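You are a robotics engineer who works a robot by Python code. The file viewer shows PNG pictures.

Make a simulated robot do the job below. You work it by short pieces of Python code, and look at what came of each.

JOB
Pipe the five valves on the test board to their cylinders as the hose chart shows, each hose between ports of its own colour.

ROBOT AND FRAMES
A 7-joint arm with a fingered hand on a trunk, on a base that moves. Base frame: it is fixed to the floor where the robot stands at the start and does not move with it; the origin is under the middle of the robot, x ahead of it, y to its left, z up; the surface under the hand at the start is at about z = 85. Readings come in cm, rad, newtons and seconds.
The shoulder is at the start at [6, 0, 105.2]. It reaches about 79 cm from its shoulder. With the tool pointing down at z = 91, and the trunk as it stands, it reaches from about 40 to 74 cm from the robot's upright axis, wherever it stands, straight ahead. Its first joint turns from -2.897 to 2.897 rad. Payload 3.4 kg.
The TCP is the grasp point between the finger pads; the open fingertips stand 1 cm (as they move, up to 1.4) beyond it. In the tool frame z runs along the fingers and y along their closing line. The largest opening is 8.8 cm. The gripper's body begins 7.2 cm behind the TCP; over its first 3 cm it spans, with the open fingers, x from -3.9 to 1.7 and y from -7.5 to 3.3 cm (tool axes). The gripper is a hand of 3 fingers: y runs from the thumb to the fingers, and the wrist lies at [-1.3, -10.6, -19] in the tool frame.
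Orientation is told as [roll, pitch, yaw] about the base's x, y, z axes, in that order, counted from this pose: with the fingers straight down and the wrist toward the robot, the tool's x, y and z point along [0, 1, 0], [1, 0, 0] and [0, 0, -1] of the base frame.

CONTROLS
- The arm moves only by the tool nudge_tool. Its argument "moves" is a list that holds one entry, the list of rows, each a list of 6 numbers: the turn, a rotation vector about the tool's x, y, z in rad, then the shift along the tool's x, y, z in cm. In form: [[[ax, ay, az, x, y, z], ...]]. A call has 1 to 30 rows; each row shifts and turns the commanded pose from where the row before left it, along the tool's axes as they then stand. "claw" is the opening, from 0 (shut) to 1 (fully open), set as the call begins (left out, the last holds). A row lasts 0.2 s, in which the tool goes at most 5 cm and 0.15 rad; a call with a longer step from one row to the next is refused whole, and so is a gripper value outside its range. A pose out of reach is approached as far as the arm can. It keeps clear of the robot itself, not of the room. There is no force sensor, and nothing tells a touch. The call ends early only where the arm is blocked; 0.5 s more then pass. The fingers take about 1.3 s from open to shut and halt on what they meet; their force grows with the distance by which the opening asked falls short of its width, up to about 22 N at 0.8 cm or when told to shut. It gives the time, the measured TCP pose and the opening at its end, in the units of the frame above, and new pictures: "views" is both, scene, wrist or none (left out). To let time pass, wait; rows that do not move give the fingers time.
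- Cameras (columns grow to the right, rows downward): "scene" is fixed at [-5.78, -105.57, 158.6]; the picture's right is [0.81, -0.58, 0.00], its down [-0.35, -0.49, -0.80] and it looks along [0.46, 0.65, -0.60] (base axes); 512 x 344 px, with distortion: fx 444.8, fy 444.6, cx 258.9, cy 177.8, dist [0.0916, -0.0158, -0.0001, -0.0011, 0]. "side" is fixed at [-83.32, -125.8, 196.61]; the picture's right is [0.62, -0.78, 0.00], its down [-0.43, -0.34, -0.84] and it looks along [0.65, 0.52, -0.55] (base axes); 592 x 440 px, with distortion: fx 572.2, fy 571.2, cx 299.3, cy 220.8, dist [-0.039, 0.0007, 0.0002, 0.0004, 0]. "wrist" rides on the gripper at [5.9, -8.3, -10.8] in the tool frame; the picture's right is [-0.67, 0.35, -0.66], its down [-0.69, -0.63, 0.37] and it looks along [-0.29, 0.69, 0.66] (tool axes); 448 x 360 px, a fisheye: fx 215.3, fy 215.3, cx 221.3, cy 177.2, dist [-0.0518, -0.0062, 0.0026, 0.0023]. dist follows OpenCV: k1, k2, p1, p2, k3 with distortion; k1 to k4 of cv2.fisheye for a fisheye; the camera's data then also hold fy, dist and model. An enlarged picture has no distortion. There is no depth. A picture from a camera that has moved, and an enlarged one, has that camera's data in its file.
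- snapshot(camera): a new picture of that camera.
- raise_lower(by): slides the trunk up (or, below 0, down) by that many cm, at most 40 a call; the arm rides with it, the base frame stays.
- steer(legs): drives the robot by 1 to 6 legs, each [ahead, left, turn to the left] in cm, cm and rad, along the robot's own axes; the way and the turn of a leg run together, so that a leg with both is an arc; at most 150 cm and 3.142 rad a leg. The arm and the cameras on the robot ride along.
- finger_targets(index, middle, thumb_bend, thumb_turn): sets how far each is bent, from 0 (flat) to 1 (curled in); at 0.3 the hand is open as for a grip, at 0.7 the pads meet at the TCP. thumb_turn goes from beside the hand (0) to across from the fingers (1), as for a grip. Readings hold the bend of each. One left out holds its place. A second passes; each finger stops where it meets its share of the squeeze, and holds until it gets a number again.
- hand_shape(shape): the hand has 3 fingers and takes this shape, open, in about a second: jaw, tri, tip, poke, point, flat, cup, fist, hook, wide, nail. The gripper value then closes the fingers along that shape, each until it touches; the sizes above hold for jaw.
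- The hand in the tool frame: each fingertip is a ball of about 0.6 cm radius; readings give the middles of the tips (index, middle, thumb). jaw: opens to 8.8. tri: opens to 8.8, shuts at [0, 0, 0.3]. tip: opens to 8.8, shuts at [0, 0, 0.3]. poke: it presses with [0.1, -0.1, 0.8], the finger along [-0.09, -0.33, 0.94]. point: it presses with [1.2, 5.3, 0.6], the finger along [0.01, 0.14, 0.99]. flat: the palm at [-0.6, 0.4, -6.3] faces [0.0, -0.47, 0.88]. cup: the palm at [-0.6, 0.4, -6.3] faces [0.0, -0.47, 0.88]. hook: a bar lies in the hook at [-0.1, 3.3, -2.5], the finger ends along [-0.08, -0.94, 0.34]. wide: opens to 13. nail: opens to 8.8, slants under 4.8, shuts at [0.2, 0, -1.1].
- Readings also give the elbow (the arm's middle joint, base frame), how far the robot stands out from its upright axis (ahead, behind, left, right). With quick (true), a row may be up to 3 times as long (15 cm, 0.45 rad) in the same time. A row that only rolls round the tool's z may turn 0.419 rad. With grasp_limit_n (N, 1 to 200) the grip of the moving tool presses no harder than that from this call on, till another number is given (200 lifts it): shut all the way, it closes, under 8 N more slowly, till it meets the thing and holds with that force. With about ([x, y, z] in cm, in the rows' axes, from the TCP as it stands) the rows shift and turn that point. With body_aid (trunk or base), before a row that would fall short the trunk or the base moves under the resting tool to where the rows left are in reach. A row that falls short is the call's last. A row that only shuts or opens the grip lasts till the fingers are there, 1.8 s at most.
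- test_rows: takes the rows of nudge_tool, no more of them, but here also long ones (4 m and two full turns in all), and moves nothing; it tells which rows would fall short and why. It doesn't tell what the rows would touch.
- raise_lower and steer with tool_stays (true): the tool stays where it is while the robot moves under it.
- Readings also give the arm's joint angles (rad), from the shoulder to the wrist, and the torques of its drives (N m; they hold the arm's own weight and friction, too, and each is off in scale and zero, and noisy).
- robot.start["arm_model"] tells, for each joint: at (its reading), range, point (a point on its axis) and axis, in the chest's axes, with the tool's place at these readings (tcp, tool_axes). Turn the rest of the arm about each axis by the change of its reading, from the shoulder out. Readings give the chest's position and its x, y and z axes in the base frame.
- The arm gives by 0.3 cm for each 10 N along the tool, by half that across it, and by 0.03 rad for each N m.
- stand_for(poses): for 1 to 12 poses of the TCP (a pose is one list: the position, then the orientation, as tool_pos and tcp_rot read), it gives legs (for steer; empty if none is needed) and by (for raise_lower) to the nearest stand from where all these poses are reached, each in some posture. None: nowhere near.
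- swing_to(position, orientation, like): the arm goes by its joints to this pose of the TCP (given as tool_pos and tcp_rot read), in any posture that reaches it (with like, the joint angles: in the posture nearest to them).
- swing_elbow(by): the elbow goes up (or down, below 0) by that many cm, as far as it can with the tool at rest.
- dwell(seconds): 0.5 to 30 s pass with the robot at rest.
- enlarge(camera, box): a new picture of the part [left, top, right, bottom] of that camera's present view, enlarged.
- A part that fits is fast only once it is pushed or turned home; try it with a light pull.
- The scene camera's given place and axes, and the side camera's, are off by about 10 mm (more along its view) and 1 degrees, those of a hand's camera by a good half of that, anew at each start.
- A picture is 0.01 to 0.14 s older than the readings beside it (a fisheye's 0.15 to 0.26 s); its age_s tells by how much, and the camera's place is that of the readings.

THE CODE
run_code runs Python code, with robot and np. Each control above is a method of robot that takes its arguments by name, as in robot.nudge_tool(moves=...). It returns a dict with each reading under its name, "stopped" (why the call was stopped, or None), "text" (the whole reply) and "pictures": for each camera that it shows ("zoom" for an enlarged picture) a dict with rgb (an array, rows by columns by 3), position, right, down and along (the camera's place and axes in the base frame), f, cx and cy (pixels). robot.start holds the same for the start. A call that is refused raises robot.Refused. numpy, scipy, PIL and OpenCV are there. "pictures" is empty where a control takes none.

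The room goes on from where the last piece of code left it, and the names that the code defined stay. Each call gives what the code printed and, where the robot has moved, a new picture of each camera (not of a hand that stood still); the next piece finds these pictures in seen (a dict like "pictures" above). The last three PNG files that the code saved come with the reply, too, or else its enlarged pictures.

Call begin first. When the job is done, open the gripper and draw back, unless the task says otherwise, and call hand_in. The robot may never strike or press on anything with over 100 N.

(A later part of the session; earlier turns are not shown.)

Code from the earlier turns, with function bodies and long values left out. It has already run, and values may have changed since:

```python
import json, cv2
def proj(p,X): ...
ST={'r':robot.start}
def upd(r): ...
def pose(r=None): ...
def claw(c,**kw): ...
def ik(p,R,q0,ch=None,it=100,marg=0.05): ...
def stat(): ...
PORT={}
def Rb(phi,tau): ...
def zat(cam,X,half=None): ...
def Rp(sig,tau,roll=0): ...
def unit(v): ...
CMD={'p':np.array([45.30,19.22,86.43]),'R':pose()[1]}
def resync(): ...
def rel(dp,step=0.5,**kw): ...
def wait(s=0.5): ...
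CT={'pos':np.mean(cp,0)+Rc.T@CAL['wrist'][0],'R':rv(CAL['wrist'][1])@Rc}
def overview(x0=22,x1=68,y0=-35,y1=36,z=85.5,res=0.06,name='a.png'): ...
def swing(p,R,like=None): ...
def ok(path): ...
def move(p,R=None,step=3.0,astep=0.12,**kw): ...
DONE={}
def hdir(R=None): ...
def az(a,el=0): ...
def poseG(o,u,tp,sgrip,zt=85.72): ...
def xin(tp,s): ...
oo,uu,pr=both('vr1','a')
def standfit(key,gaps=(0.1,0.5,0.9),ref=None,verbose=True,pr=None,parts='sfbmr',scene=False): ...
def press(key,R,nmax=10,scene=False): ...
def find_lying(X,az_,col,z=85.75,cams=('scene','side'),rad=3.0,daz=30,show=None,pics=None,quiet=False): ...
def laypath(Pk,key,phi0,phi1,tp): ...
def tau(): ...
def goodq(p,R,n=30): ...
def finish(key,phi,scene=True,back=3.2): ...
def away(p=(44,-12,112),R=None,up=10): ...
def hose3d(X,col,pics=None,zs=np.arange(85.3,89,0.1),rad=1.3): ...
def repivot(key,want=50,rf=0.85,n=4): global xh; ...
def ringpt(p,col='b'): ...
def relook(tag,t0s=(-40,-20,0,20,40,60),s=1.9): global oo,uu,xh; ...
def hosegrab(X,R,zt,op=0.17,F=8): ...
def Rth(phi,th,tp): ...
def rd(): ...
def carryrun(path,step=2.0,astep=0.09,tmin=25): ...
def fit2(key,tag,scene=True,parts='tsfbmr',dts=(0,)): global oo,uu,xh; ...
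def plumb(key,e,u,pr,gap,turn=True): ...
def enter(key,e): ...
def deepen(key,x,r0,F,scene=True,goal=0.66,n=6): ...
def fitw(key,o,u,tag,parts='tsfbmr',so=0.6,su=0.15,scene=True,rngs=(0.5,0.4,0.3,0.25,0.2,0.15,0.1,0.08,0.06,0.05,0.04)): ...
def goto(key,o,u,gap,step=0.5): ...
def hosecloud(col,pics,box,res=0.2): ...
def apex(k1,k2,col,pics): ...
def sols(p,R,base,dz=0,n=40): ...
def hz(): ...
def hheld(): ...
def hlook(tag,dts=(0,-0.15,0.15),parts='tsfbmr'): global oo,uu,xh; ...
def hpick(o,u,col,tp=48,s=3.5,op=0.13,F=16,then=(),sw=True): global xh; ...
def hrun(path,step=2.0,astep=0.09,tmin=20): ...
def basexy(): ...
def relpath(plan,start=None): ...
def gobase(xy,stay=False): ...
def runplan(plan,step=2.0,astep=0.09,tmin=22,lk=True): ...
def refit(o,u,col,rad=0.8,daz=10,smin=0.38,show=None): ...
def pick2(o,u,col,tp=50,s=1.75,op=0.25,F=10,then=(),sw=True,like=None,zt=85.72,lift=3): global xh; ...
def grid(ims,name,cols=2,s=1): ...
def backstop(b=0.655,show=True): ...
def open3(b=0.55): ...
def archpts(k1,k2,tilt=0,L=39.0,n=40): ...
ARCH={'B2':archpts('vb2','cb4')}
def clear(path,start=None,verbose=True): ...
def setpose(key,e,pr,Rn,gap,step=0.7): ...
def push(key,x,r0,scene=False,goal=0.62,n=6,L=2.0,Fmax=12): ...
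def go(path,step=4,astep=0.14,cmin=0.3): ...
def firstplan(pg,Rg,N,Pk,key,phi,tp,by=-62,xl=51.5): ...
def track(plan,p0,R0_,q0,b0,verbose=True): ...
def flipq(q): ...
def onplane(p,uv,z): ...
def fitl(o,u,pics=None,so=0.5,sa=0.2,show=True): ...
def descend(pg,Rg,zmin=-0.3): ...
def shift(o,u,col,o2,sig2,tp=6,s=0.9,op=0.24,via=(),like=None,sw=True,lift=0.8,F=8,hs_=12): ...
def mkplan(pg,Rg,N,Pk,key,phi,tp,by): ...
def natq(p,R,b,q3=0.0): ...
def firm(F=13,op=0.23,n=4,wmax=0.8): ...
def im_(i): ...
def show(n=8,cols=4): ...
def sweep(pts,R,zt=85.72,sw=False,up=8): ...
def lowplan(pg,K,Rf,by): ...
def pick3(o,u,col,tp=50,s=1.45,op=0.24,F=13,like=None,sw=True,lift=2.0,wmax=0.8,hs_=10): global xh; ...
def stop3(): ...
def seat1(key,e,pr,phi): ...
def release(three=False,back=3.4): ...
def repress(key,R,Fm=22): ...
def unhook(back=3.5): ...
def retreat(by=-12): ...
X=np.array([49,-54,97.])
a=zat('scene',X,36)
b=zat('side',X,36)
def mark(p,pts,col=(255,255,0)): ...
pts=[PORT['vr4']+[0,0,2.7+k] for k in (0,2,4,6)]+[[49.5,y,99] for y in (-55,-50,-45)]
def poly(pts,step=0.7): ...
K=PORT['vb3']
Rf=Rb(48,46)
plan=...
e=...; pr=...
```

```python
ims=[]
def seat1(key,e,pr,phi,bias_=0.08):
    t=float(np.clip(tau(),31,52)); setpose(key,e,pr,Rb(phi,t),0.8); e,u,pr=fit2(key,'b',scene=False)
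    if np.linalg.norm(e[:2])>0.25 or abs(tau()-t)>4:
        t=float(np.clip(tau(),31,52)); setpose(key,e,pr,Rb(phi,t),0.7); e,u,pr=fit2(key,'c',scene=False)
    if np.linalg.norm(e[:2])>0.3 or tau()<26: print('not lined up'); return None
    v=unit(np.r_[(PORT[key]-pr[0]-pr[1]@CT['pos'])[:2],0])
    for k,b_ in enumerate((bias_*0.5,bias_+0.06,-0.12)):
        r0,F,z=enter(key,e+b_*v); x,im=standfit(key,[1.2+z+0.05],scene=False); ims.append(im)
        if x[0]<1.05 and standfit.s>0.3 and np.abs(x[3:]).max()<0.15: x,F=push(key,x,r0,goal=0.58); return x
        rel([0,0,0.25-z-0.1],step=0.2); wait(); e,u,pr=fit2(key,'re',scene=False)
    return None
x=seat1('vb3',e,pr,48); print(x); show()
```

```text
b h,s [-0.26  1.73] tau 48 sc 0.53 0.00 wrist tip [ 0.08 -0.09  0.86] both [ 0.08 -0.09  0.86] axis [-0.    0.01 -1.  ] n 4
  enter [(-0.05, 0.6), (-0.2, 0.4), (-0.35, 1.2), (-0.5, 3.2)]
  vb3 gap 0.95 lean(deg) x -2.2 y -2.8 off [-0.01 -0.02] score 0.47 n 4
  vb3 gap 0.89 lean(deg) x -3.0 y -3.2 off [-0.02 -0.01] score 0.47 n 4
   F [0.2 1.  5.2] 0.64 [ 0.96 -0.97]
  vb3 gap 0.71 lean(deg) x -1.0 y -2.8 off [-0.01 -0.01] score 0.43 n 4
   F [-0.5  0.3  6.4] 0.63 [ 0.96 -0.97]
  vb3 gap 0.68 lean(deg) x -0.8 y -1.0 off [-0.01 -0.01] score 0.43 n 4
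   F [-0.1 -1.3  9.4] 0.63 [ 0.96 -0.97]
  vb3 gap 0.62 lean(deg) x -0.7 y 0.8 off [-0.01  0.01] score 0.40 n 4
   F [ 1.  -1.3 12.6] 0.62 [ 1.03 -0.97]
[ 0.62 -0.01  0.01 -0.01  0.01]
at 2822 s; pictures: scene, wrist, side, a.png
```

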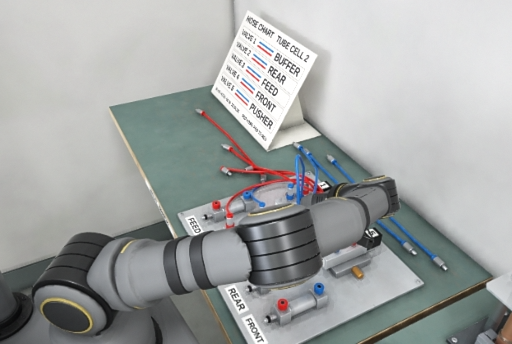

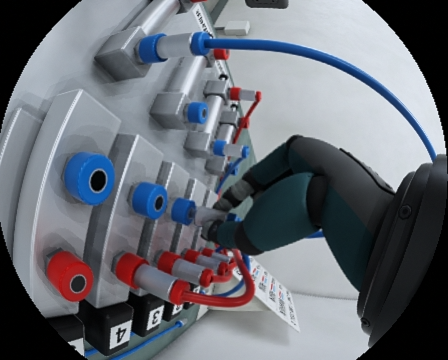

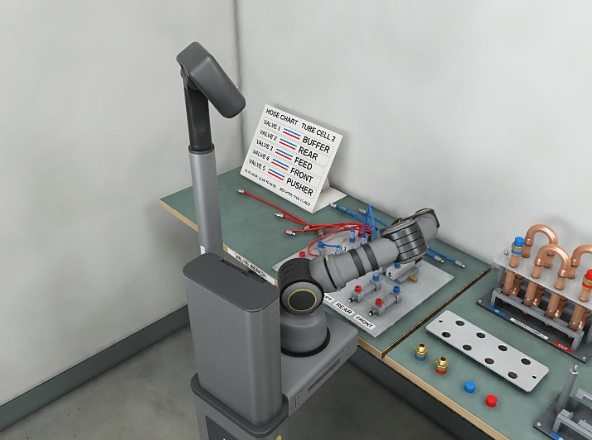

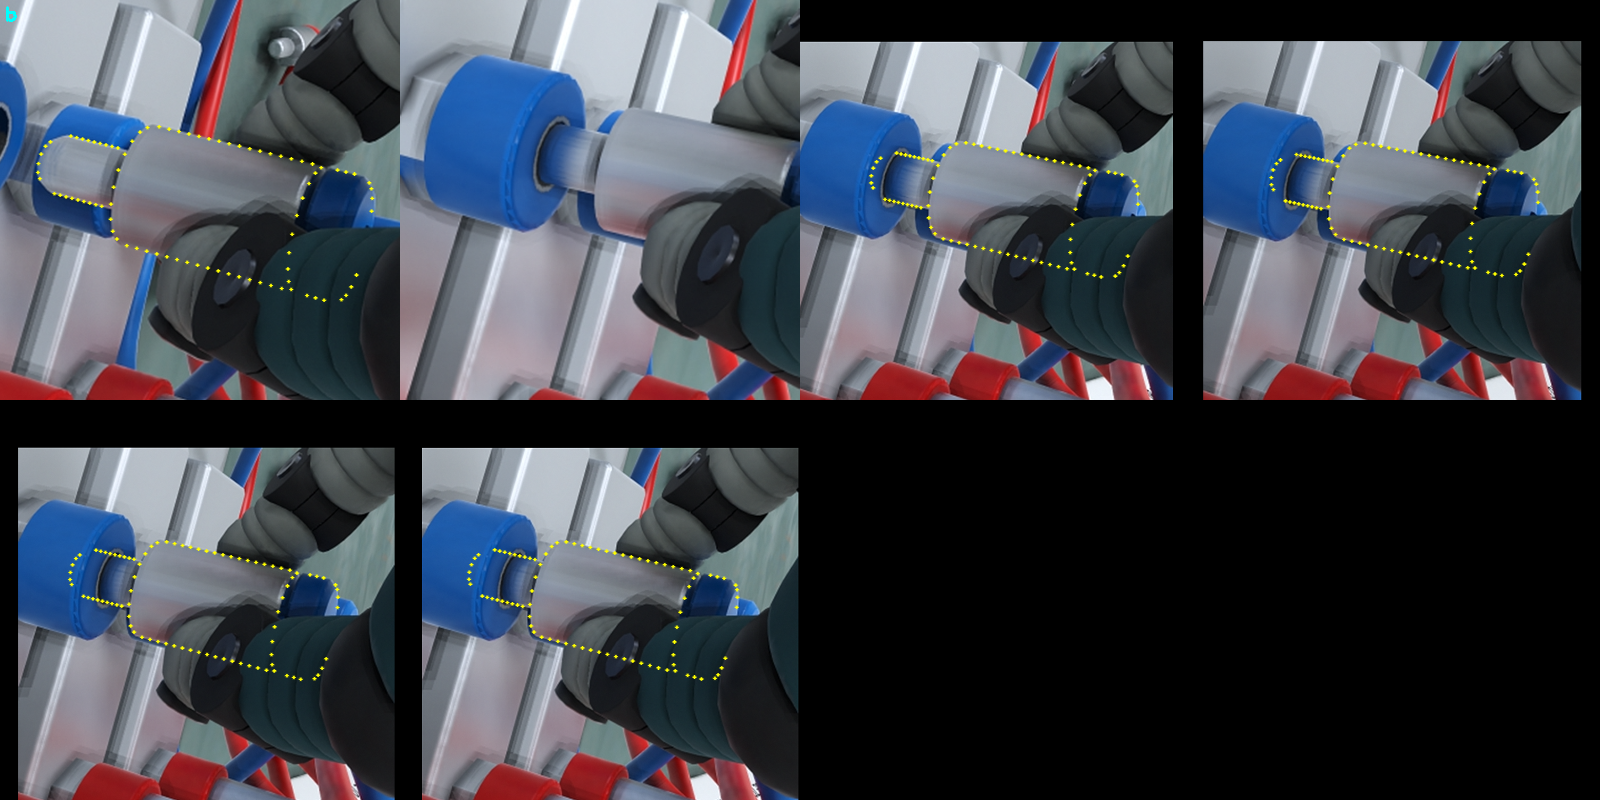

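```python
ims=[]
K=PORT['vb3']
for phi,t in [(48,48),(56,46),(60,44)]:
    R=Rb(phi,t); h=hdir(R); pl=[(K+[0,0,2.6]-3.0*h,R),(K+[0,0,5.8]-3.5*h,R),(K+[0,0,5.2]-1.0*h,R),(K+[0,0,2.8],R)]
    print(phi,t,track(pl,*pose(),ST['r']['joint angles'],basexy(),verbose=False)); clear(pl)
```

```text
48 48 (np.float64(6.837800547063439e-05), np.float64(0.19331668914223998), array([ 0.79,  1.14,  1.02,  1.41,  0.03,  1.13, -2.77]))
clear [(0, 1.1, 'body', 'B2'), (1, -0.1, 'body', 'B2'), (2, -0.0, 'body', 'B2'), (3, 1.2, 'thb', 'R1')]
56 46 (np.float64(9.843511263835471e-05), np.float64(0.11018260538280611), array([ 0.74,  1.21,  1.02,  1.28, -0.01,  1.28, -2.85]))
clear [(0, 1.6, 'thb', 'R1'), (1, 0.8, 'body', 'B2'), (2, 0.8, 'body', 'B2'), (3, 0.8, 'thb', 'R1')]
60 44 (np.float64(5.595097356866883e-05), np.float64(0.05437315112970609), array([ 0.71,  1.25,  1.02,  1.21, -0.03,  1.36, -2.91]))
clear [(0, 1.5, 'thb', 'R1'), (1, 1.1, 'knk', 'B2'), (2, 1.0, 'thb', 'R1'), (3, 0.6, 'thb', 'R1')]
at 2822 s; pictures: none, as the robot has not moved
```

```python
ims=[]
R=Rb(56,47); h=hdir(R)
rel([0,0,0.15]); claw(0.23); move(CMD['p']-3.0*h+[0,0,0.3],R,step=0.8,astep=0.05); move(CMD['p']-0.5*h+[0,0,2.8],R,step=1.2); wait()
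x,im=standfit('vb3',[0.6],scene=False); ims.append(im)
if x[0]<0.78: print(press('vb3',R))
print(DONE); stat(); show()
```

```text
vb3 gap 0.67 lean(deg) x -0.2 y -0.0 off [-0.   -0.04] score 0.51 n 4
  vb3 gap 0.69 lean(deg) x -0.0 y -0.1 off [ 0.01 -0.06] score 0.64 n 4
  press 0 over 0.45 F [ 1.  2. 16.] gap 0.49 lean 0.0 0.2 [0.08, 0.76, 0.31]
  press 1 over 0.65 F [ 1.  1. 20.] gap 0.44 lean 0.5 0.8 [0.16, 0.77, 0.43]
  press 2 over 0.75 F [ 1.  1. 21.] gap 0.34 lean 0.4 0.8 [0.16, 0.81, 0.29]
  press 3 over 0.59 F [ 1.  1. 20.] gap 0.08 lean -0.2 0.8 [0.16, 0.81, 0.29]
  press 4 over 0.79 F [ 1. -0. 23.] gap 0.03 lean 0.2 0.1 [0.16, 0.81, 0.29]
  press 5 over 0.86 F [ 1. -1. 27.] gap 0.04 lean -0.5 -0.7 [0.08, 0.74, 0.42]
  vb3 gap 0.04 lean(deg) x 0.1 y -0.2 off [ 0.01 -0.04] score 0.63 n 4
[ 0.04  0.   -0.    0.01 -0.04]
{'vb1': 1, 'cb2': 1, 'vr1': 1, 'cr2': 1, 'vb2': 1, 'cb4': 1, 'vr2': 1, 'vr3': 1, 'vr4': 1, 'vb3': 1}
t 2846.7 p [45.17, -54.18, 96.87] rot [-0.75, -0.002, 2.548] w 0.7 q [0.724, 1.175, 1.028, 1.243, -0.003, 1.337, -2.813] el [18.27, -76.01, 119.8] base [-8.31, -61.59, -0.016] tr [-58.9, 0.1]
at 2847 s; pictures: scene, wrist, side, a.png
```

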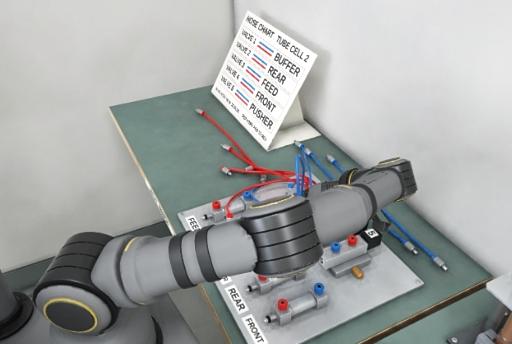

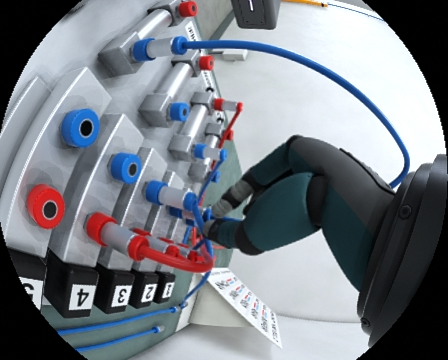

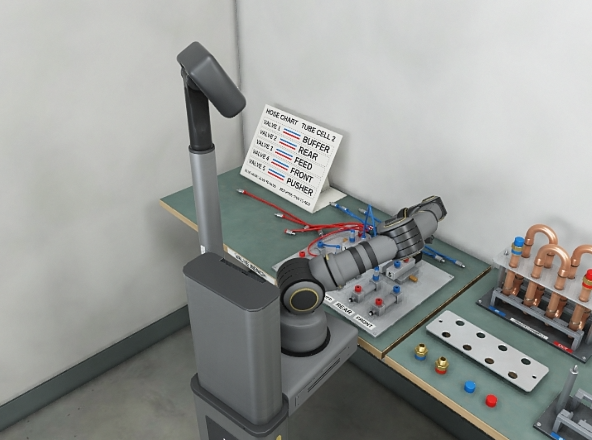

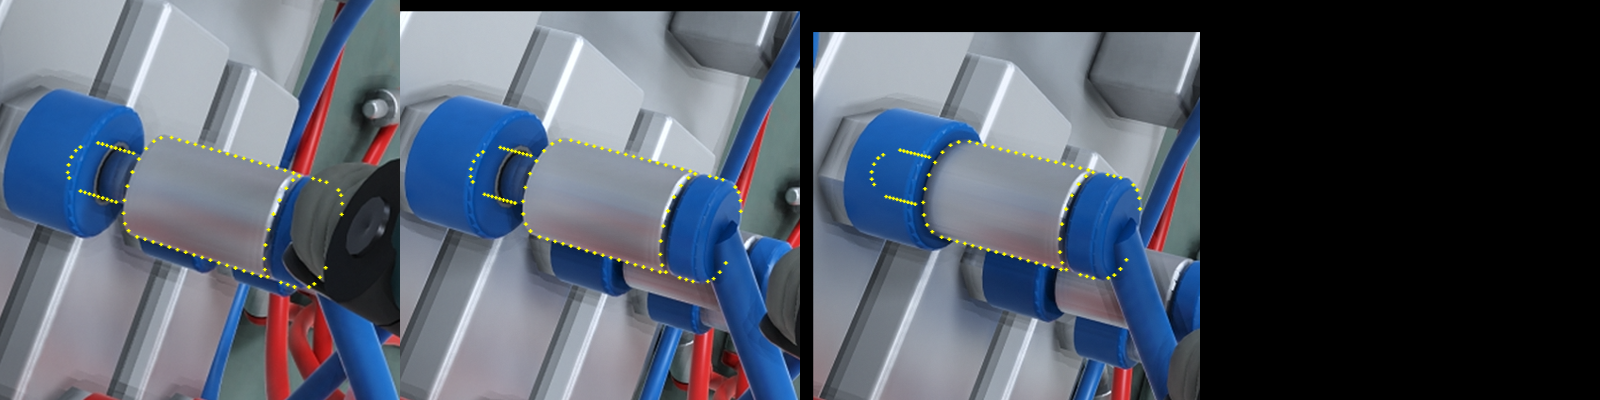

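```python
ims=[]
claw(0.15); p=CMD['p'].copy()
plan=[(p+[0.6,-2,2.5],CMD['R']),(np.array([47.5,-57.5,102]),Rb(50,46)),(np.array([53.5,-58,104]),Rb(40,44)),(np.array([54,-54,113]),Rb(30,44)),(None,(-5,-48)),(np.array([50,-32,118]),Rb(10,48)),(None,(-3,-25)),(np.array([46,-14,118]),Rb(-30,50))]
print(go(plan))
overview(36,78,-78,0,res=0.06,name='a.png'); stat()
```

```text
clear [(0, 0.2, 'thb', 'R1'), (1, 0.7, 'tips', 'R1'), (2, 2.0, 'tips', 'R1'), (3, 5.6, 'idx', 'B2'), (5, 7.9, 'cam', 'B2'), (7, 15.8, 'cam', 'B2')]
too near an arch
False
t 2847.4 p [45.16, -54.18, 96.86] rot [-0.75, -0.002, 2.548] w 1.4 q [0.724, 1.176, 1.028, 1.243, -0.003, 1.337, -2.813] el [18.27, -76.01, 119.8] base [-8.31, -61.59, -0.016] tr [-58.9, 0.1]
at 2847 s; pictures: scene, wrist, side, a.png
```

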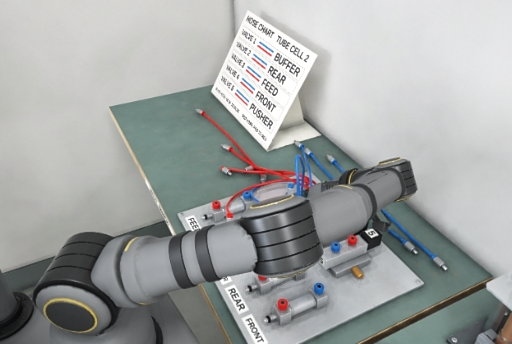

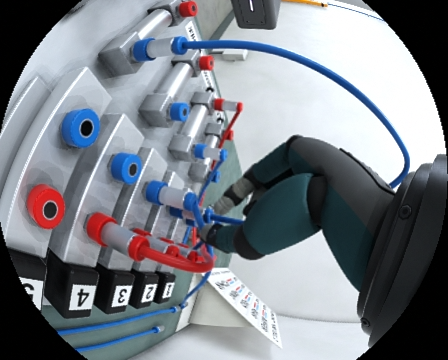

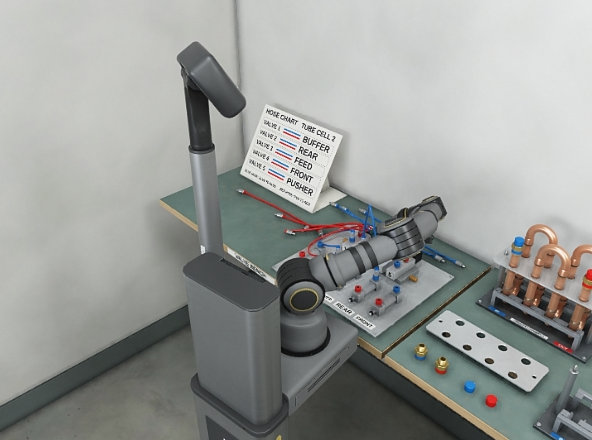

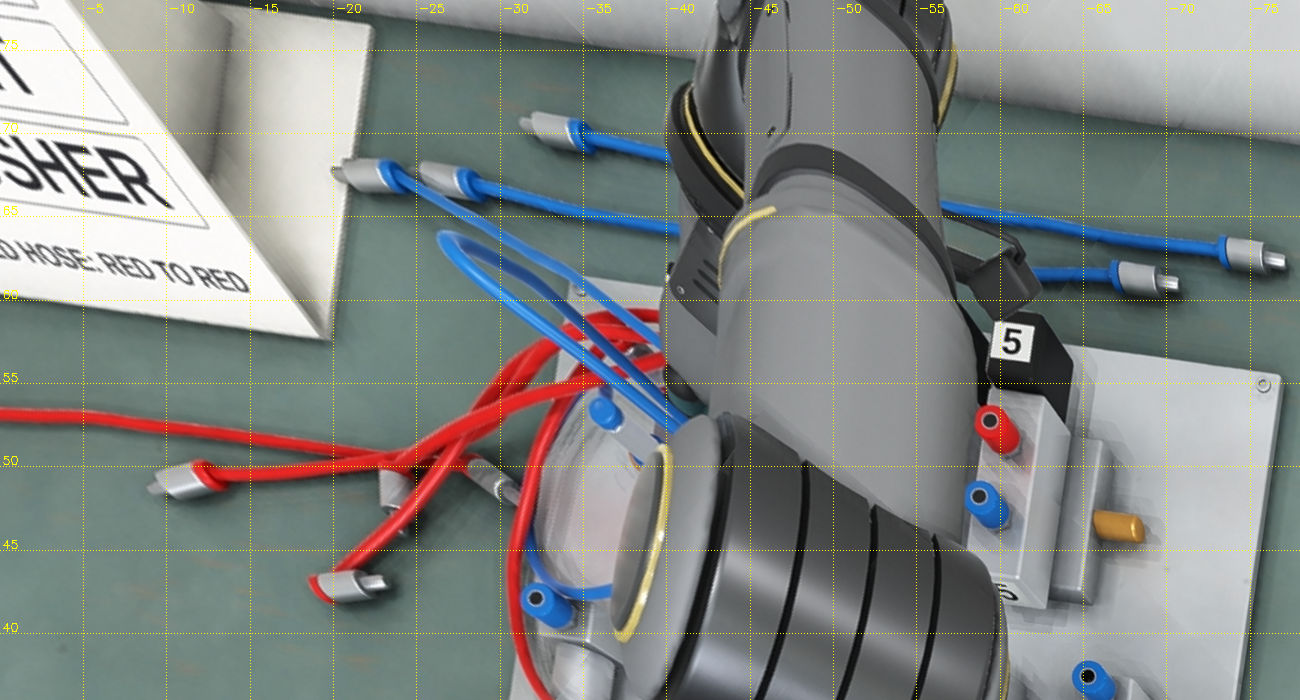

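```python
ims=[]
p=CMD['p'].copy()
plan=[(p+[0,-1.2,2.5],CMD['R']),(np.array([46.5,-57,102]),Rb(50,46)),(np.array([53.5,-58,104]),Rb(40,44)),(np.array([54,-54,113]),Rb(30,44)),(None,(-5,-48)),(np.array([50,-32,118]),Rb(10,48)),(None,(-6,-15)),(np.array([44,-4,114]),Rb(-40,55))]
print(go(plan,cmin=0.1))
ARCH['B3']=poly([PORT['vb3']+[0,0,1],PORT['vb3']+[0,0,2.8],(48,-49.5,96.5),(55,-40,93),(62,-30,88),(66.5,-24,86)])
X=np.array([53.3,12.5,85.75])
o,u=find_lying(X,100,'r',rad=1.2,daz=20,pics=[zat('scene',X),zat('side',X)],show=ims)
tp=48; pg,Rg=poseG(o,u,tp,1.45,85.70)
p1=np.array([50,26,89.5]); R1_=Rp(92,48)
H=mkplan(p1,R1_,(52,-13),(55,-27),'vr5',44,tp,-70)
for i,s in enumerate(H): print(i,np.round(s[1] if s[0] is None else s[0],1))
for b0 in [(-10,0),(-12,8),(-8,-8)]:
    for q_ in natq(pg,Rg,b0):
        if abs(q_[4])>2: continue
        pl=[(pg+[0,0,3],Rg),(p1,R1_)]+H[:2]+[(None,(-4,-10))]+H[2:]
        w,m,qe=track(pl,pg,Rg,q_,b0,verbose=False); print(b0,q_.round(2),'err %.3f'%w,qe.round(2))
show()
```

```text
base [-5.35, -47.76, -0.007] None
base [-5.77, -15.44, -0.012] None
True
plug [52.85 12.48 85.75] az 100.9 scores 5.6 0.38
0 [50.3 21.1 95.5]
1 [ 50.6  14.9 106. ]
2 [ 51.1   4.1 118. ]
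3 [ 47.8  -8.8 125.5]
4 [ 47. -13. 131.]
5 [ -4. -35.]
6 [ 56.  -22.1 131.5]
7 [ -5. -47.]
8 [ 55.9 -22.6 128.5]
9 [ 54.  -31.9 125. ]
10 [ -7 -52]
11 [ 52.  -41.7 121.3]
12 [ -8.3 -70. ]
13 [ 53.  -51.5 113. ]
14 [ 52.  -63.9 101.8]
15 [ 48.  -63.6  97.3]
(-10, 0) [ 0.11  1.22  0.    1.14  1.44  0.86 -1.09] err 4.556 [ 2.84  1.61 -1.96  0.05 -0.26  1.99  2.64]
(-10, 0) [ 0.11  1.22 -0.    1.14 -1.7  -0.86  2.05] err 3.925 [ 2.84  1.91 -1.67  0.05 -1.82 -1.99  2.98]
(-12, 8) [ 0.25  1.38 -0.    0.82  1.25  1.   -0.93] err 4.548 [ 2.84  0.93 -1.72  0.05 -0.04  1.99  1.95]
(-12, 8) [ 0.25  1.38 -0.    0.82 -1.9  -1.    2.22] err 3.928 [ 2.84  1.93 -1.67  0.05 -1.82 -1.99  2.98]
(-8, -8) [-0.05  1.14  0.    1.31  1.64  0.74 -1.21] err 2.605 [-2.12 -1.45 -1.2   1.8   1.91 -0.92 -2.98]
(-8, -8) [-0.05  1.14  0.    1.31 -1.5  -0.74  1.93] err 0.014 [ 0.82  1.18  1.08  1.32  0.02  1.15 -2.75]
at 2865 s; pictures: scene, wrist, side, a.png
```

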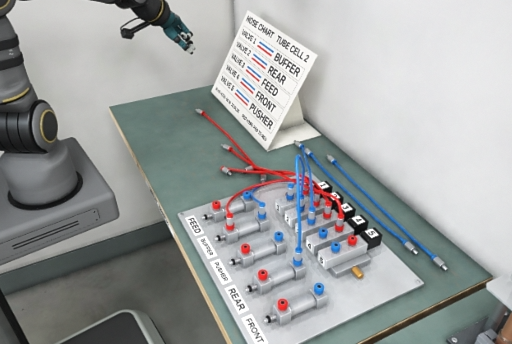

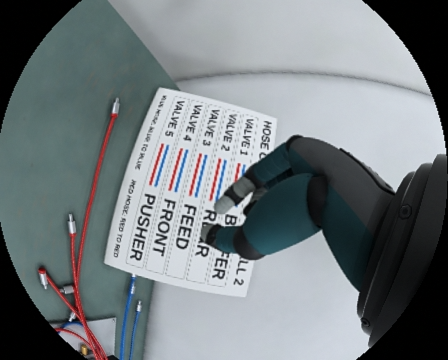

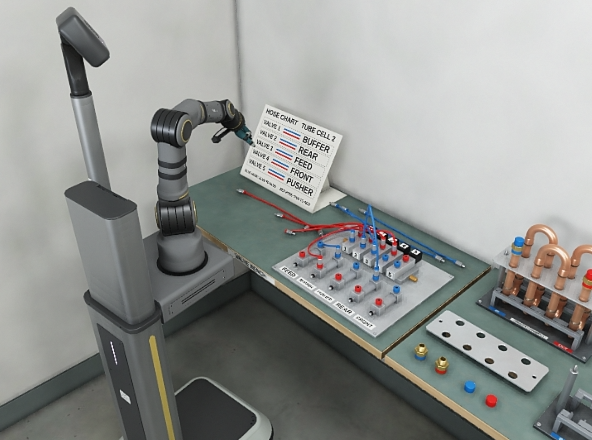

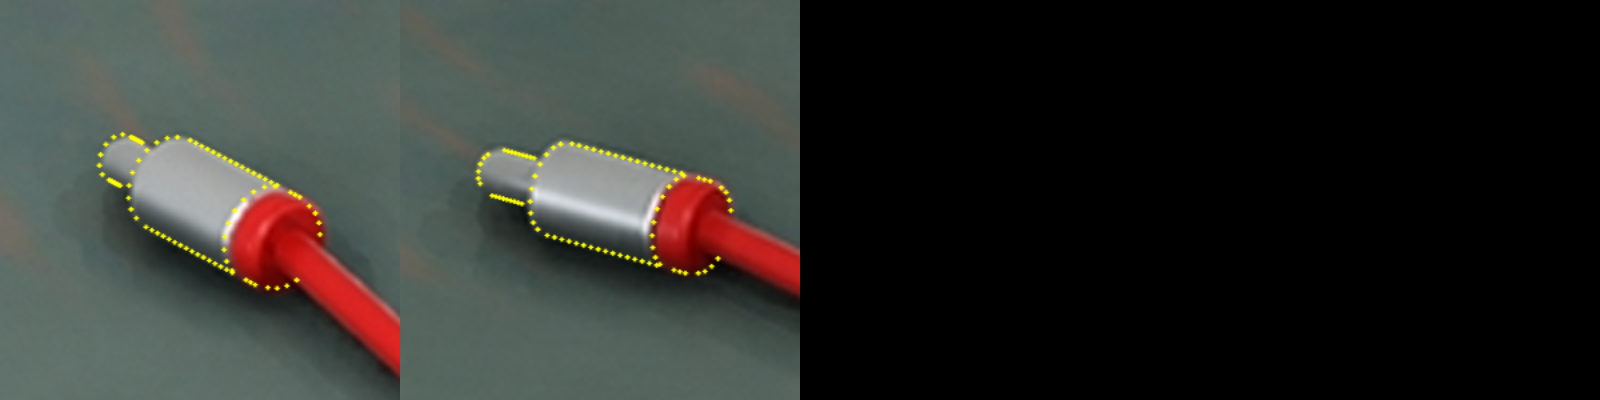

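```python
for b0,bm in [((-12,-5),(-12,0)),((-14,0),(-14,10)),((-8,-8),(-8,-8)),((-10,0),(-14,18))]:
    for q_ in natq(pg,Rg,b0):
        if abs(q_[4])>2: continue
        pl=[(pg+[0,0,3],Rg),(None,bm),(p1,R1_)]+H[:2]+[(None,(-6,0))]+H[2:3]+[(None,(-4,-15))]+H[3:5]
        print(b0,bm,q_.round(2)); w,m,qe=track(pl,pg,Rg,q_,b0,verbose=b0==(-14,0) or b0==(-8,-8) and q_[5]<0); print('   err %.3f'%w,qe.round(2))
```

```text
(-12, -5) (-12, 0) [ 0.01  1.28  0.    1.01  1.44  0.79 -0.99]
   err 0.000 [-2.32  0.24 -2.35  1.57  0.18  0.81 -0.98]
(-12, -5) (-12, 0) [ 0.01  1.28 -0.    1.   -1.71 -0.79  2.16]
   err 0.018 [-1.84  0.45 -2.12  1.57 -2.52 -0.9   1.88]
(-14, 0) (-14, 10) [ 0.1   1.41 -0.    0.76  1.29  0.89 -0.84]
0 e 0.000 [ 0.1   1.31 -0.01  0.84  1.28  0.9  -0.83]
1 e 0.000 [ 0.26  1.47 -0.08  0.53  1.21  1.11 -0.74]
2 e 0.000 [ 0.09  1.05  0.16  1.35  1.57  0.57 -1.15]
3 e 0.000 [-0.72  0.9  -0.74  1.35  0.66  0.47 -0.21]
4 e 0.000 [-0.99  0.92 -1.12  1.39  0.28  0.49 -0.29]
5 e 0.000 [-1.43  0.96 -1.31  1.58  0.24  0.6  -0.07]
6 e 0.000 [-1.42  0.38 -1.4   1.7   0.07  0.48 -0.6 ]
7 e 0.000 [-1.55  0.66 -1.37  1.47  0.13  0.7  -0.32]
8 e 0.000 [-2.27  0.26 -2.18  1.72  0.09  0.64 -0.82]
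9 e 0.000 [-2.31  0.24 -2.35  1.57  0.18  0.81 -0.99]
   err 0.000 [-2.31  0.24 -2.35  1.57  0.18  0.81 -0.99]
(-14, 0) (-14, 10) [ 0.1   1.41 -0.    0.75 -1.86 -0.89  2.3 ]
0 e 0.000 [ 0.1   1.31 -0.01  0.84 -1.86 -0.9   2.31]
1 e 0.000 [ 0.26  1.47 -0.08  0.53 -1.93 -1.11  2.4 ]
2 e 0.000 [ 0.09  1.05  0.16  1.35 -1.57 -0.57  2.  ]
3 e 0.000 [-0.72  0.9  -0.74  1.35 -2.49 -0.47  2.93]
4 e 0.000 [-1.    0.93 -1.14  1.39 -2.84 -0.49  2.84]
5 e 0.000 [-1.45  1.02 -1.38  1.58 -2.77 -0.62  2.98]
6 e 0.000 [-1.45  0.47 -1.49  1.7  -2.84 -0.5   2.37]
7 e 0.000 [-1.57  0.77 -1.49  1.47 -2.8  -0.72  2.69]
8 e 0.000 [-2.07  0.36 -2.07  1.72 -2.82 -0.66  2.16]
9 e 0.000 [-2.1   0.31 -2.22  1.57 -2.81 -0.83  2.06]
   err 0.000 [-2.1   0.31 -2.22  1.57 -2.81 -0.83  2.06]
(-8, -8) (-8, -8) [-0.05  1.14  0.    1.31  1.64  0.74 -1.21]
   err 0.329 [ 1.01  0.94  2.23  1.56  1.57 -1.49 -2.98]
(-8, -8) (-8, -8) [-0.05  1.14  0.    1.31 -1.5  -0.74  1.93]
0 e 0.000 [-0.06  1.05 -0.01  1.36 -1.53 -0.75  1.99]
1 e 0.000 [-0.06  1.05 -0.01  1.36 -1.53 -0.75  1.99]
2 e 0.000 [-0.35  0.98  0.11  1.48 -0.87 -0.39  1.6 ]
3 e 0.000 [-0.31  0.91  0.53  1.21 -1.17  0.85  1.18]
4 e 0.000 [-0.42  0.79  0.45  1.17 -1.33  1.19  0.71]
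5 e 0.000 [-0.24  0.53  0.43  1.58 -1.33  1.01  0.81]
6 e 0.000 [ 0.18  0.12  0.48  1.7  -0.83  0.61  0.01]
7 e 0.000 [-0.16  0.33  0.58  1.47 -1.1   0.98  0.36]
8 e 0.000 [ 0.17 -0.14  0.4   1.72 -0.27  0.66 -0.57]
9 e 0.000 [ 0.18 -0.16  0.28  1.57 -0.09  0.8  -0.81]
   err 0.000 [ 0.18 -0.16  0.28  1.57 -0.09  0.8  -0.81]
(-10, 0) (-14, 18) [ 0.11  1.22  0.    1.14  1.44  0.86 -1.09]
   err 4.019 [-1.49 -0.38 -0.99  1.57  2.35 -0.96  2.75]
(-10, 0) (-14, 18) [ 0.11  1.22 -0.    1.14 -1.7  -0.86  2.05]
   err 3.008 [ 0.56  2.04 -0.03  0.05 -1.64 -1.91  2.98]
at 2865 s; pictures: none, as the robot has not moved
```

```python
ims=[]
gobase((-8,-8))
pa=np.array([47,8,104.]); q_=[a for a in natq(pa,Rg,basexy()) if a[5]<0 and a[4]<0]; print(q_)
q0,_=ik(pa,Rg,[-0.05,0.8,0,1.5,-1.5,-0.74,1.93]); print(q0)
swing(pa,Rg,like=q0)
okp=pick3(o,u,'r',tp=tp,sw=False,lift=2.5)
if okp:
    pl=[(np.array([51.5,18,88.5]),Rp(97,48)),(p1,R1_)]
    if ok(pl): print(runplan(pl,step=1.2))
stat(); show()
```

```text
base [-7.89, -8.06, -0.011] None
[array([ 0.01,  0.49,  0.  ,  1.77, -1.73, -0.8 ,  2.19])]
[-0.04  0.49 -0.06  1.77 -1.71 -0.82  2.19]
  refit [52.62 12.37] az 101.1 sc 0.63
  touch [(0.06, 1.6), (-0.02, 2.8)] tips [85.8  85.81]
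  close 0 w 1.08 [[-0.05, 1.22, 0.35], [0.05, -0.99, 0.39]]
  close 1 w 1.56 [[0.08, 1.29, 0.31], [0.1, -0.94, 0.19]]
  close 2 w 1.5 [[-0.01, 1.15, 0.15], [0.22, -1.02, 0.29]]
  close 3 w 1.26 [[0.11, 1.22, 0.29], [0.09, -0.91, 0.21]]
lift h,s [-0.11  1.71] tau,psi [53. -7.] sc 0.14 w 1.3 axis [-0.31  0.95 -0.09]
t 2892.1 p [52.97, 10.72, 88.16] rot [0.837, 0.0, 0.195] w 1.3 q [-0.037, 1.07, 0.019, 1.354, -1.546, -0.738, 1.965] el [22.51, -7.43, 121.13] base [-7.89, -8.06, -0.011] tr [-58.8, 0.2]
at 2892 s; pictures: scene, wrist, side, a.png
```

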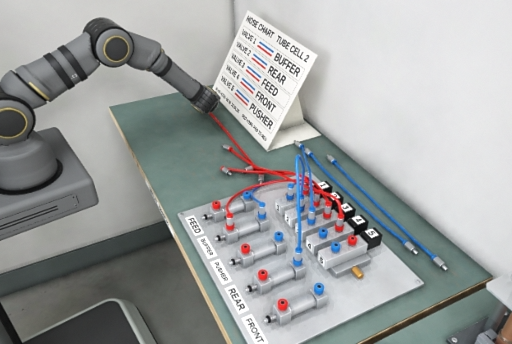

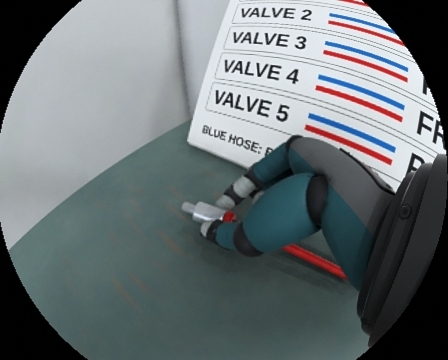

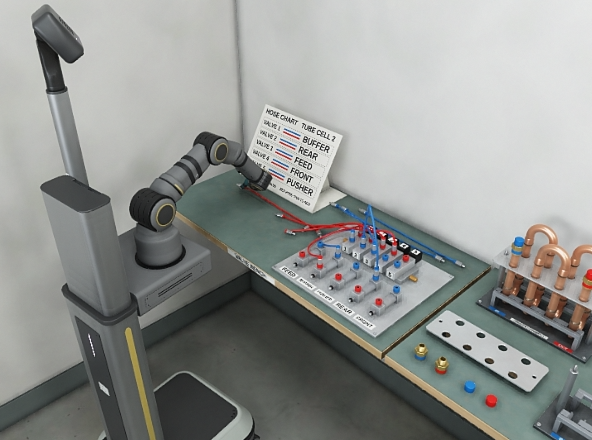

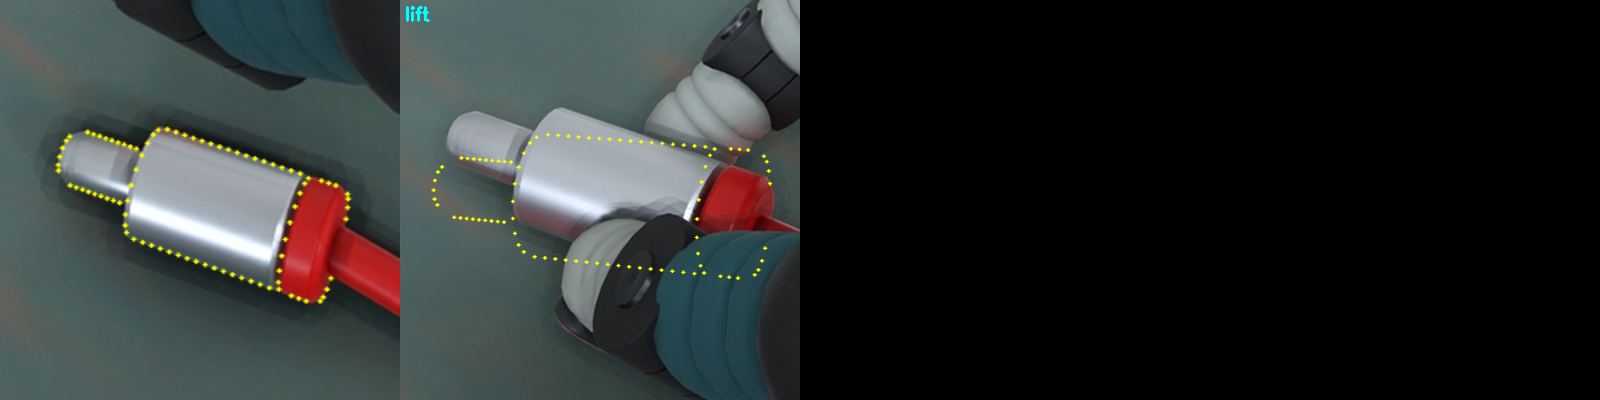

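```python
ims=[]
relook('a',t0s=(30,45))
pl=[(np.array([51,17,88]),Rp(99,48)),(np.array([48.5,24.5,88]),Rp(99,48))]
if ok(pl):
    for s_ in pl: move(*s_,step=1.0); wait(); relook('p',t0s=(20,45))
ims.append(zat('scene',np.array([50,-18,86.]),36)); stat(); show()
```

```text
a h,s [-0.22  1.76] tau,psi [46.27  4.6 ] sc 0.55 w 1.3 axis [-0.11  0.99  0.03]
p h,s [-0.26  1.79] tau,psi [46.15  6.4 ] sc 0.54 w 1.14 axis [-0.05  1.    0.03]
p h,s [-0.19  1.77] tau,psi [46.84  6.3 ] sc 0.57 w 1.15 axis [-0.05  1.    0.02]
t 2897.4 p [48.5, 24.59, 88.05] rot [0.834, 0.002, 0.159] w 1.15 q [-0.239, 1.019, 0.176, 1.487, -1.127, -0.461, 1.669] el [21.27, -2.0, 122.2] base [-7.89, -8.06, -0.011] tr [-58.8, 0.2]
at 2897 s; pictures: scene, wrist, side, a.png
```

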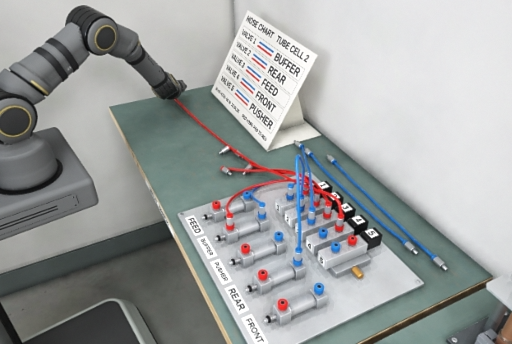

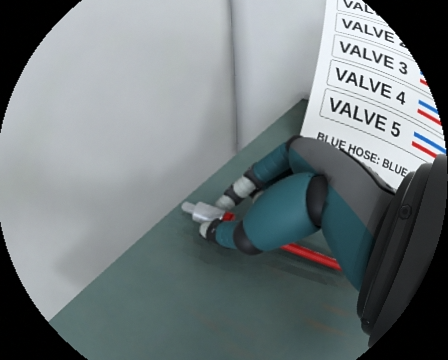

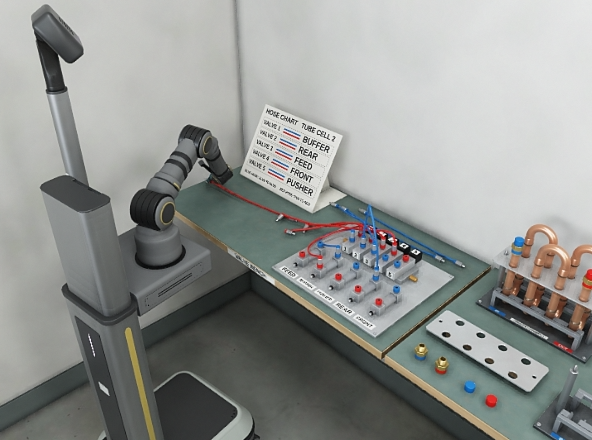

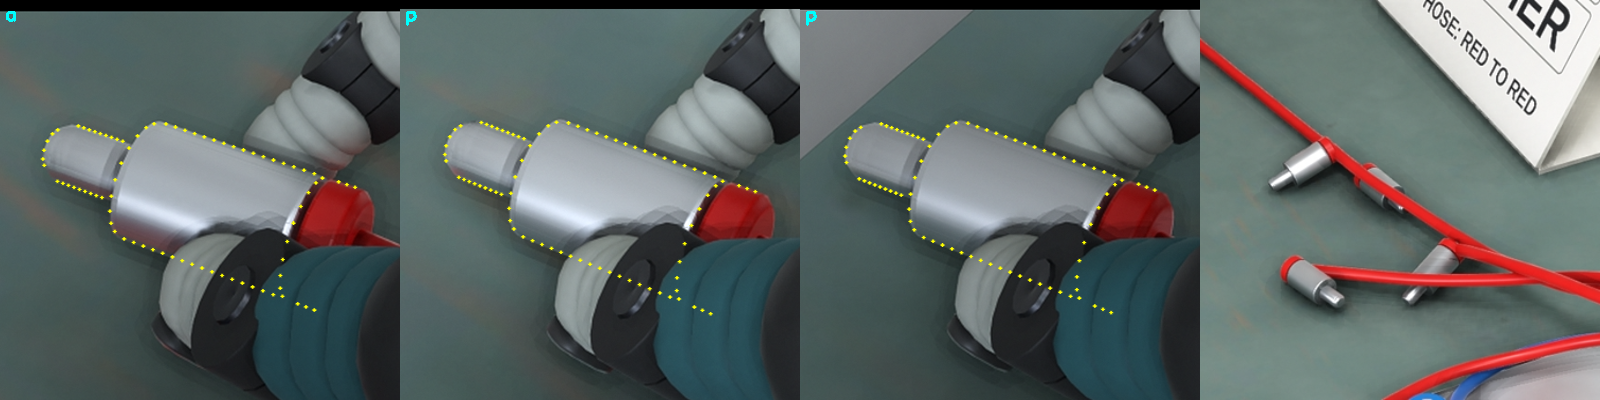

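```python
ims=[]
pq,Rq_=poseG(np.array([48.5,25.2,85.75]),az(95),48,1.75,85.70)
move(pq+[0,0,1.0],Rq_,step=1); move(pq+[0,0,0.25],Rq_,step=0.3); wait(); relook('dn',t0s=(45,))
o=pose()[0]+pose()[1]@oo; u=pose()[1]@uu; u=unit(np.r_[u[:2],0]); o[2]=85.75
claw(0.24); rel([0,0,7],step=2); wait()
o,u,sc=refit(o,u,'r',rad=0.8,daz=10,show=ims)
pg,Rg=poseG(o,u,48,1.45,85.70); descend(pg,Rg); rel([0,0,0.06])
def firm2(F=13):
    claw(0.0,grasp_limit_n=4); wait(); w1=ST['r']['width']; rel([0,0,0.4],step=0.4); claw(0.0,grasp_limit_n=F); wait(); w=ST['r']['width']
    print('  light',w1,'firm',w,np.array(ST['r']['fingertips'])[[0,2]].tolist()); return w
w=firm2(); xh=xin(48,1.7); rel([0,0,1.8],step=1); wait(); hlook('lift'); show()
```

```text
dn h,s [-0.24  2.18] tau,psi [41.77  2.49] sc 0.31 w 1.15 axis [-0.04  0.99  0.1 ]
  refit [48.79 25.07] az 89.4 sc 0.58
  touch [(-0.1, 1.4), (-0.18, 7.1)] tips [85.74 85.8 ]
  light 1.11 firm 0.65 [[0.03, 0.89, 0.41], [-0.02, -1.26, 0.25]]
lift h,s [-0.19  1.77] tau,psi [48.  0.] sc 0.54 w 0.74 axis [0.01 1.   0.01]
at 2916 s; pictures: scene, wrist, side, a.png
```

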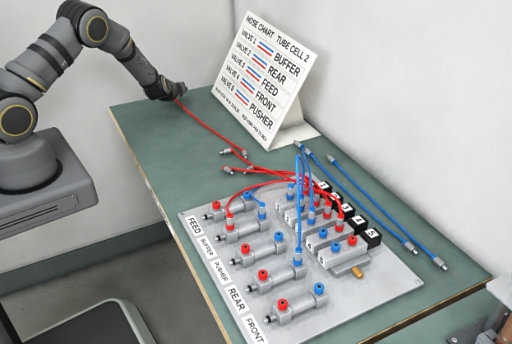

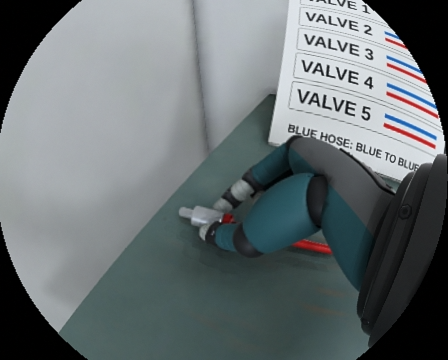

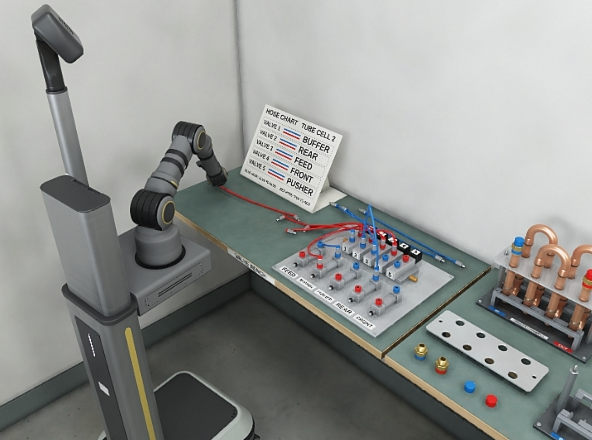

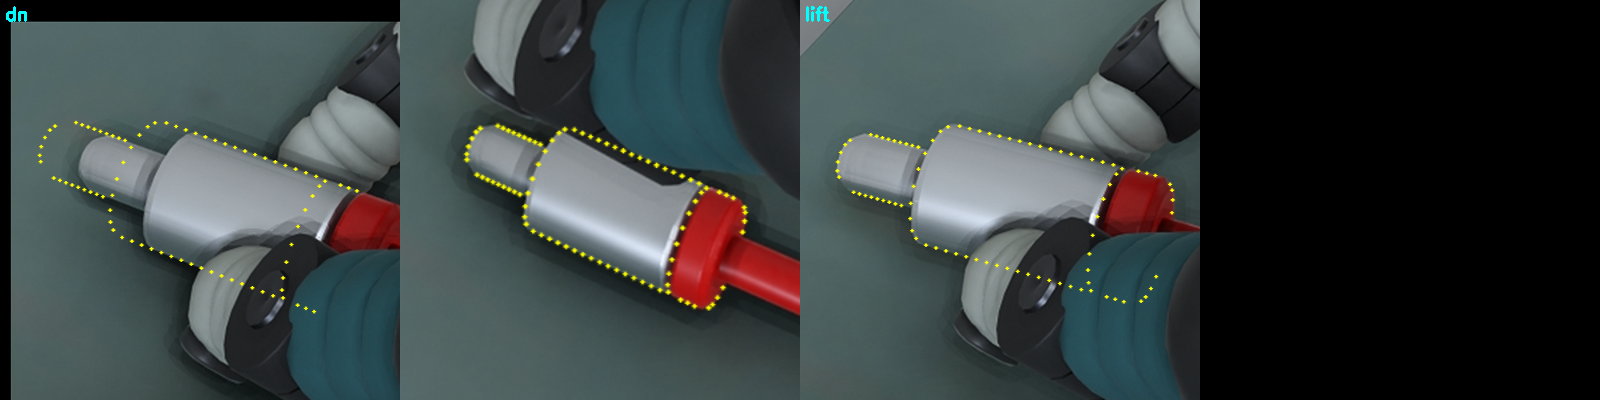

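```python
ims=[]
Rg=CMD['R'].copy()
H=mkplan(CMD['p'],Rg,(52.5,-5),(55,-27),'vr5',44,48,-70)
pl=[(np.array([50,23.5,94]),H[0][1]),(np.array([51,21,104]),H[1][1]),(None,(-6,0)),(np.array([51.5,12,118]),H[2][1]),(None,(-4,-10)),(np.array([50,-1,126]),H[3][1]),(np.array([50,-5,131]),H[4][1])]
track(pl,*pose(),ST['r']['joint angles'],basexy())
if ok(relpath(pl)): print(runplan(pl,tmin=30))
stat(); show()
```

```text
0 e 0.000 [-0.6   0.91  0.11  1.17 -0.85  0.68  1.11]
1 e 0.000 [-0.74  0.95  0.05  0.89 -1.03  1.12  0.59]
2 e 0.000 [-0.68  0.64 -0.01  1.42 -1.11  0.91  0.75]
3 e 0.000 [-0.4   0.22  0.04  1.57 -0.84  0.71  0.12]
4 e 0.000 [-0.59  0.36  0.1   1.37 -0.93  0.93  0.29]
5 e 0.000 [-0.3  -0.01  0.04  1.59 -0.45  0.71 -0.41]
6 e 0.000 [-0.25 -0.02 -0.02  1.43 -0.27  0.83 -0.65]
w0 h,s [-0.4  1.8] tau,psi [37.  0.] sc 0.43 w 0.79 axis [-0.03  0.73 -0.69]
w1 h,s [-0.48  1.64] tau,psi [13.  2.] sc 0.54 w 0.8 axis [-0.14  0.56 -0.82]
pivoted or lost at 1
False
t 2921.0 p [50.93, 20.94, 104.06] rot [-0.735, 0.005, 0.302] w 0.8 q [-0.742, 0.946, 0.04, 0.892, -1.018, 1.112, 0.585] el [15.13, 7.87, 123.95] base [-7.89, -8.06, -0.011] tr [-58.8, 0.2]
at 2921 s; pictures: scene, wrist, side, a.png
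```

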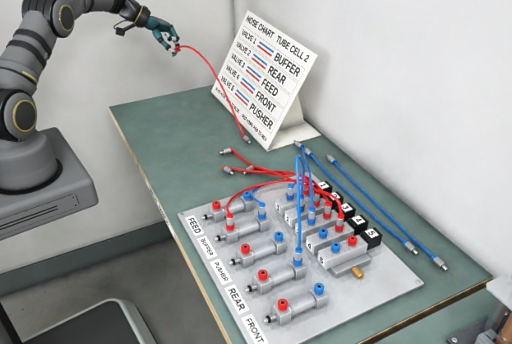

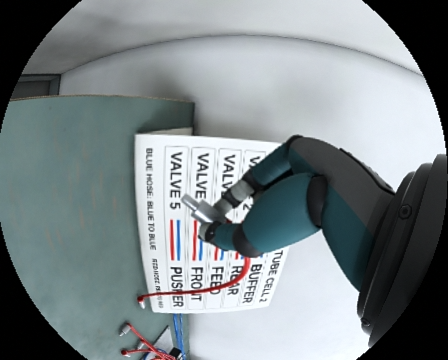

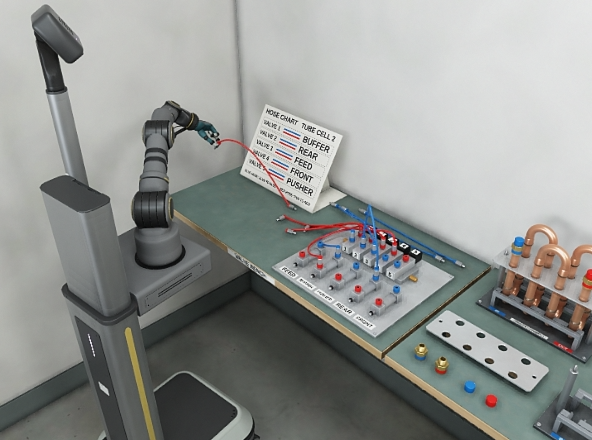

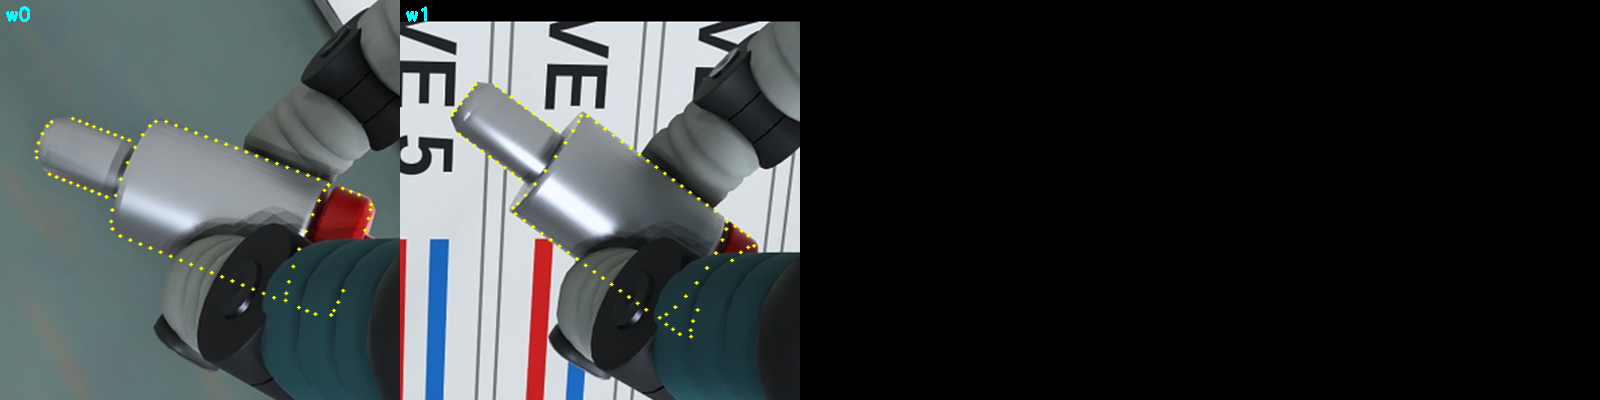

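```python
ims=[]
pq,Rq_=poseG(np.array([53.0,25.0,85.75]),az(92),25,1.7)
path=[(np.array([52,22,97.]),Rp(92,5)),(pq+[0,-0.3,4],Rq_),(pq+[0,0,1.2],Rq_),(pq+[0,0,0.35],Rq_)]
if ok(path):
    for p_,R_ in path: move(p_,R_,step=2 if p_[2]>88 else 0.7,astep=0.1)
    wait(); relook('dn',t0s=(-20,0,20)); claw(0.27); rel([0,0,4],step=1.5); move([44,10,108],step=4)
overview(30,72,-36,32,res=0.06,name='b.png'); stat()
```

```text
dn h,s [-0.24  1.67] tau,psi [17.95  0.45] sc 0.61 w 0.9 axis [-0.03  0.99  0.12]
t 2933.3 p [43.95, 9.9, 108.05] rot [0.43, 0.0, 0.036] w 2.34 q [0.757, 0.356, 1.143, 1.897, -0.305, 0.361, 0.581] el [7.72, -12.98, 135.52] base [-7.89, -8.06, -0.011] tr [-58.8, 0.2]
at 2933 s; pictures: scene, wrist, side, b.png
```

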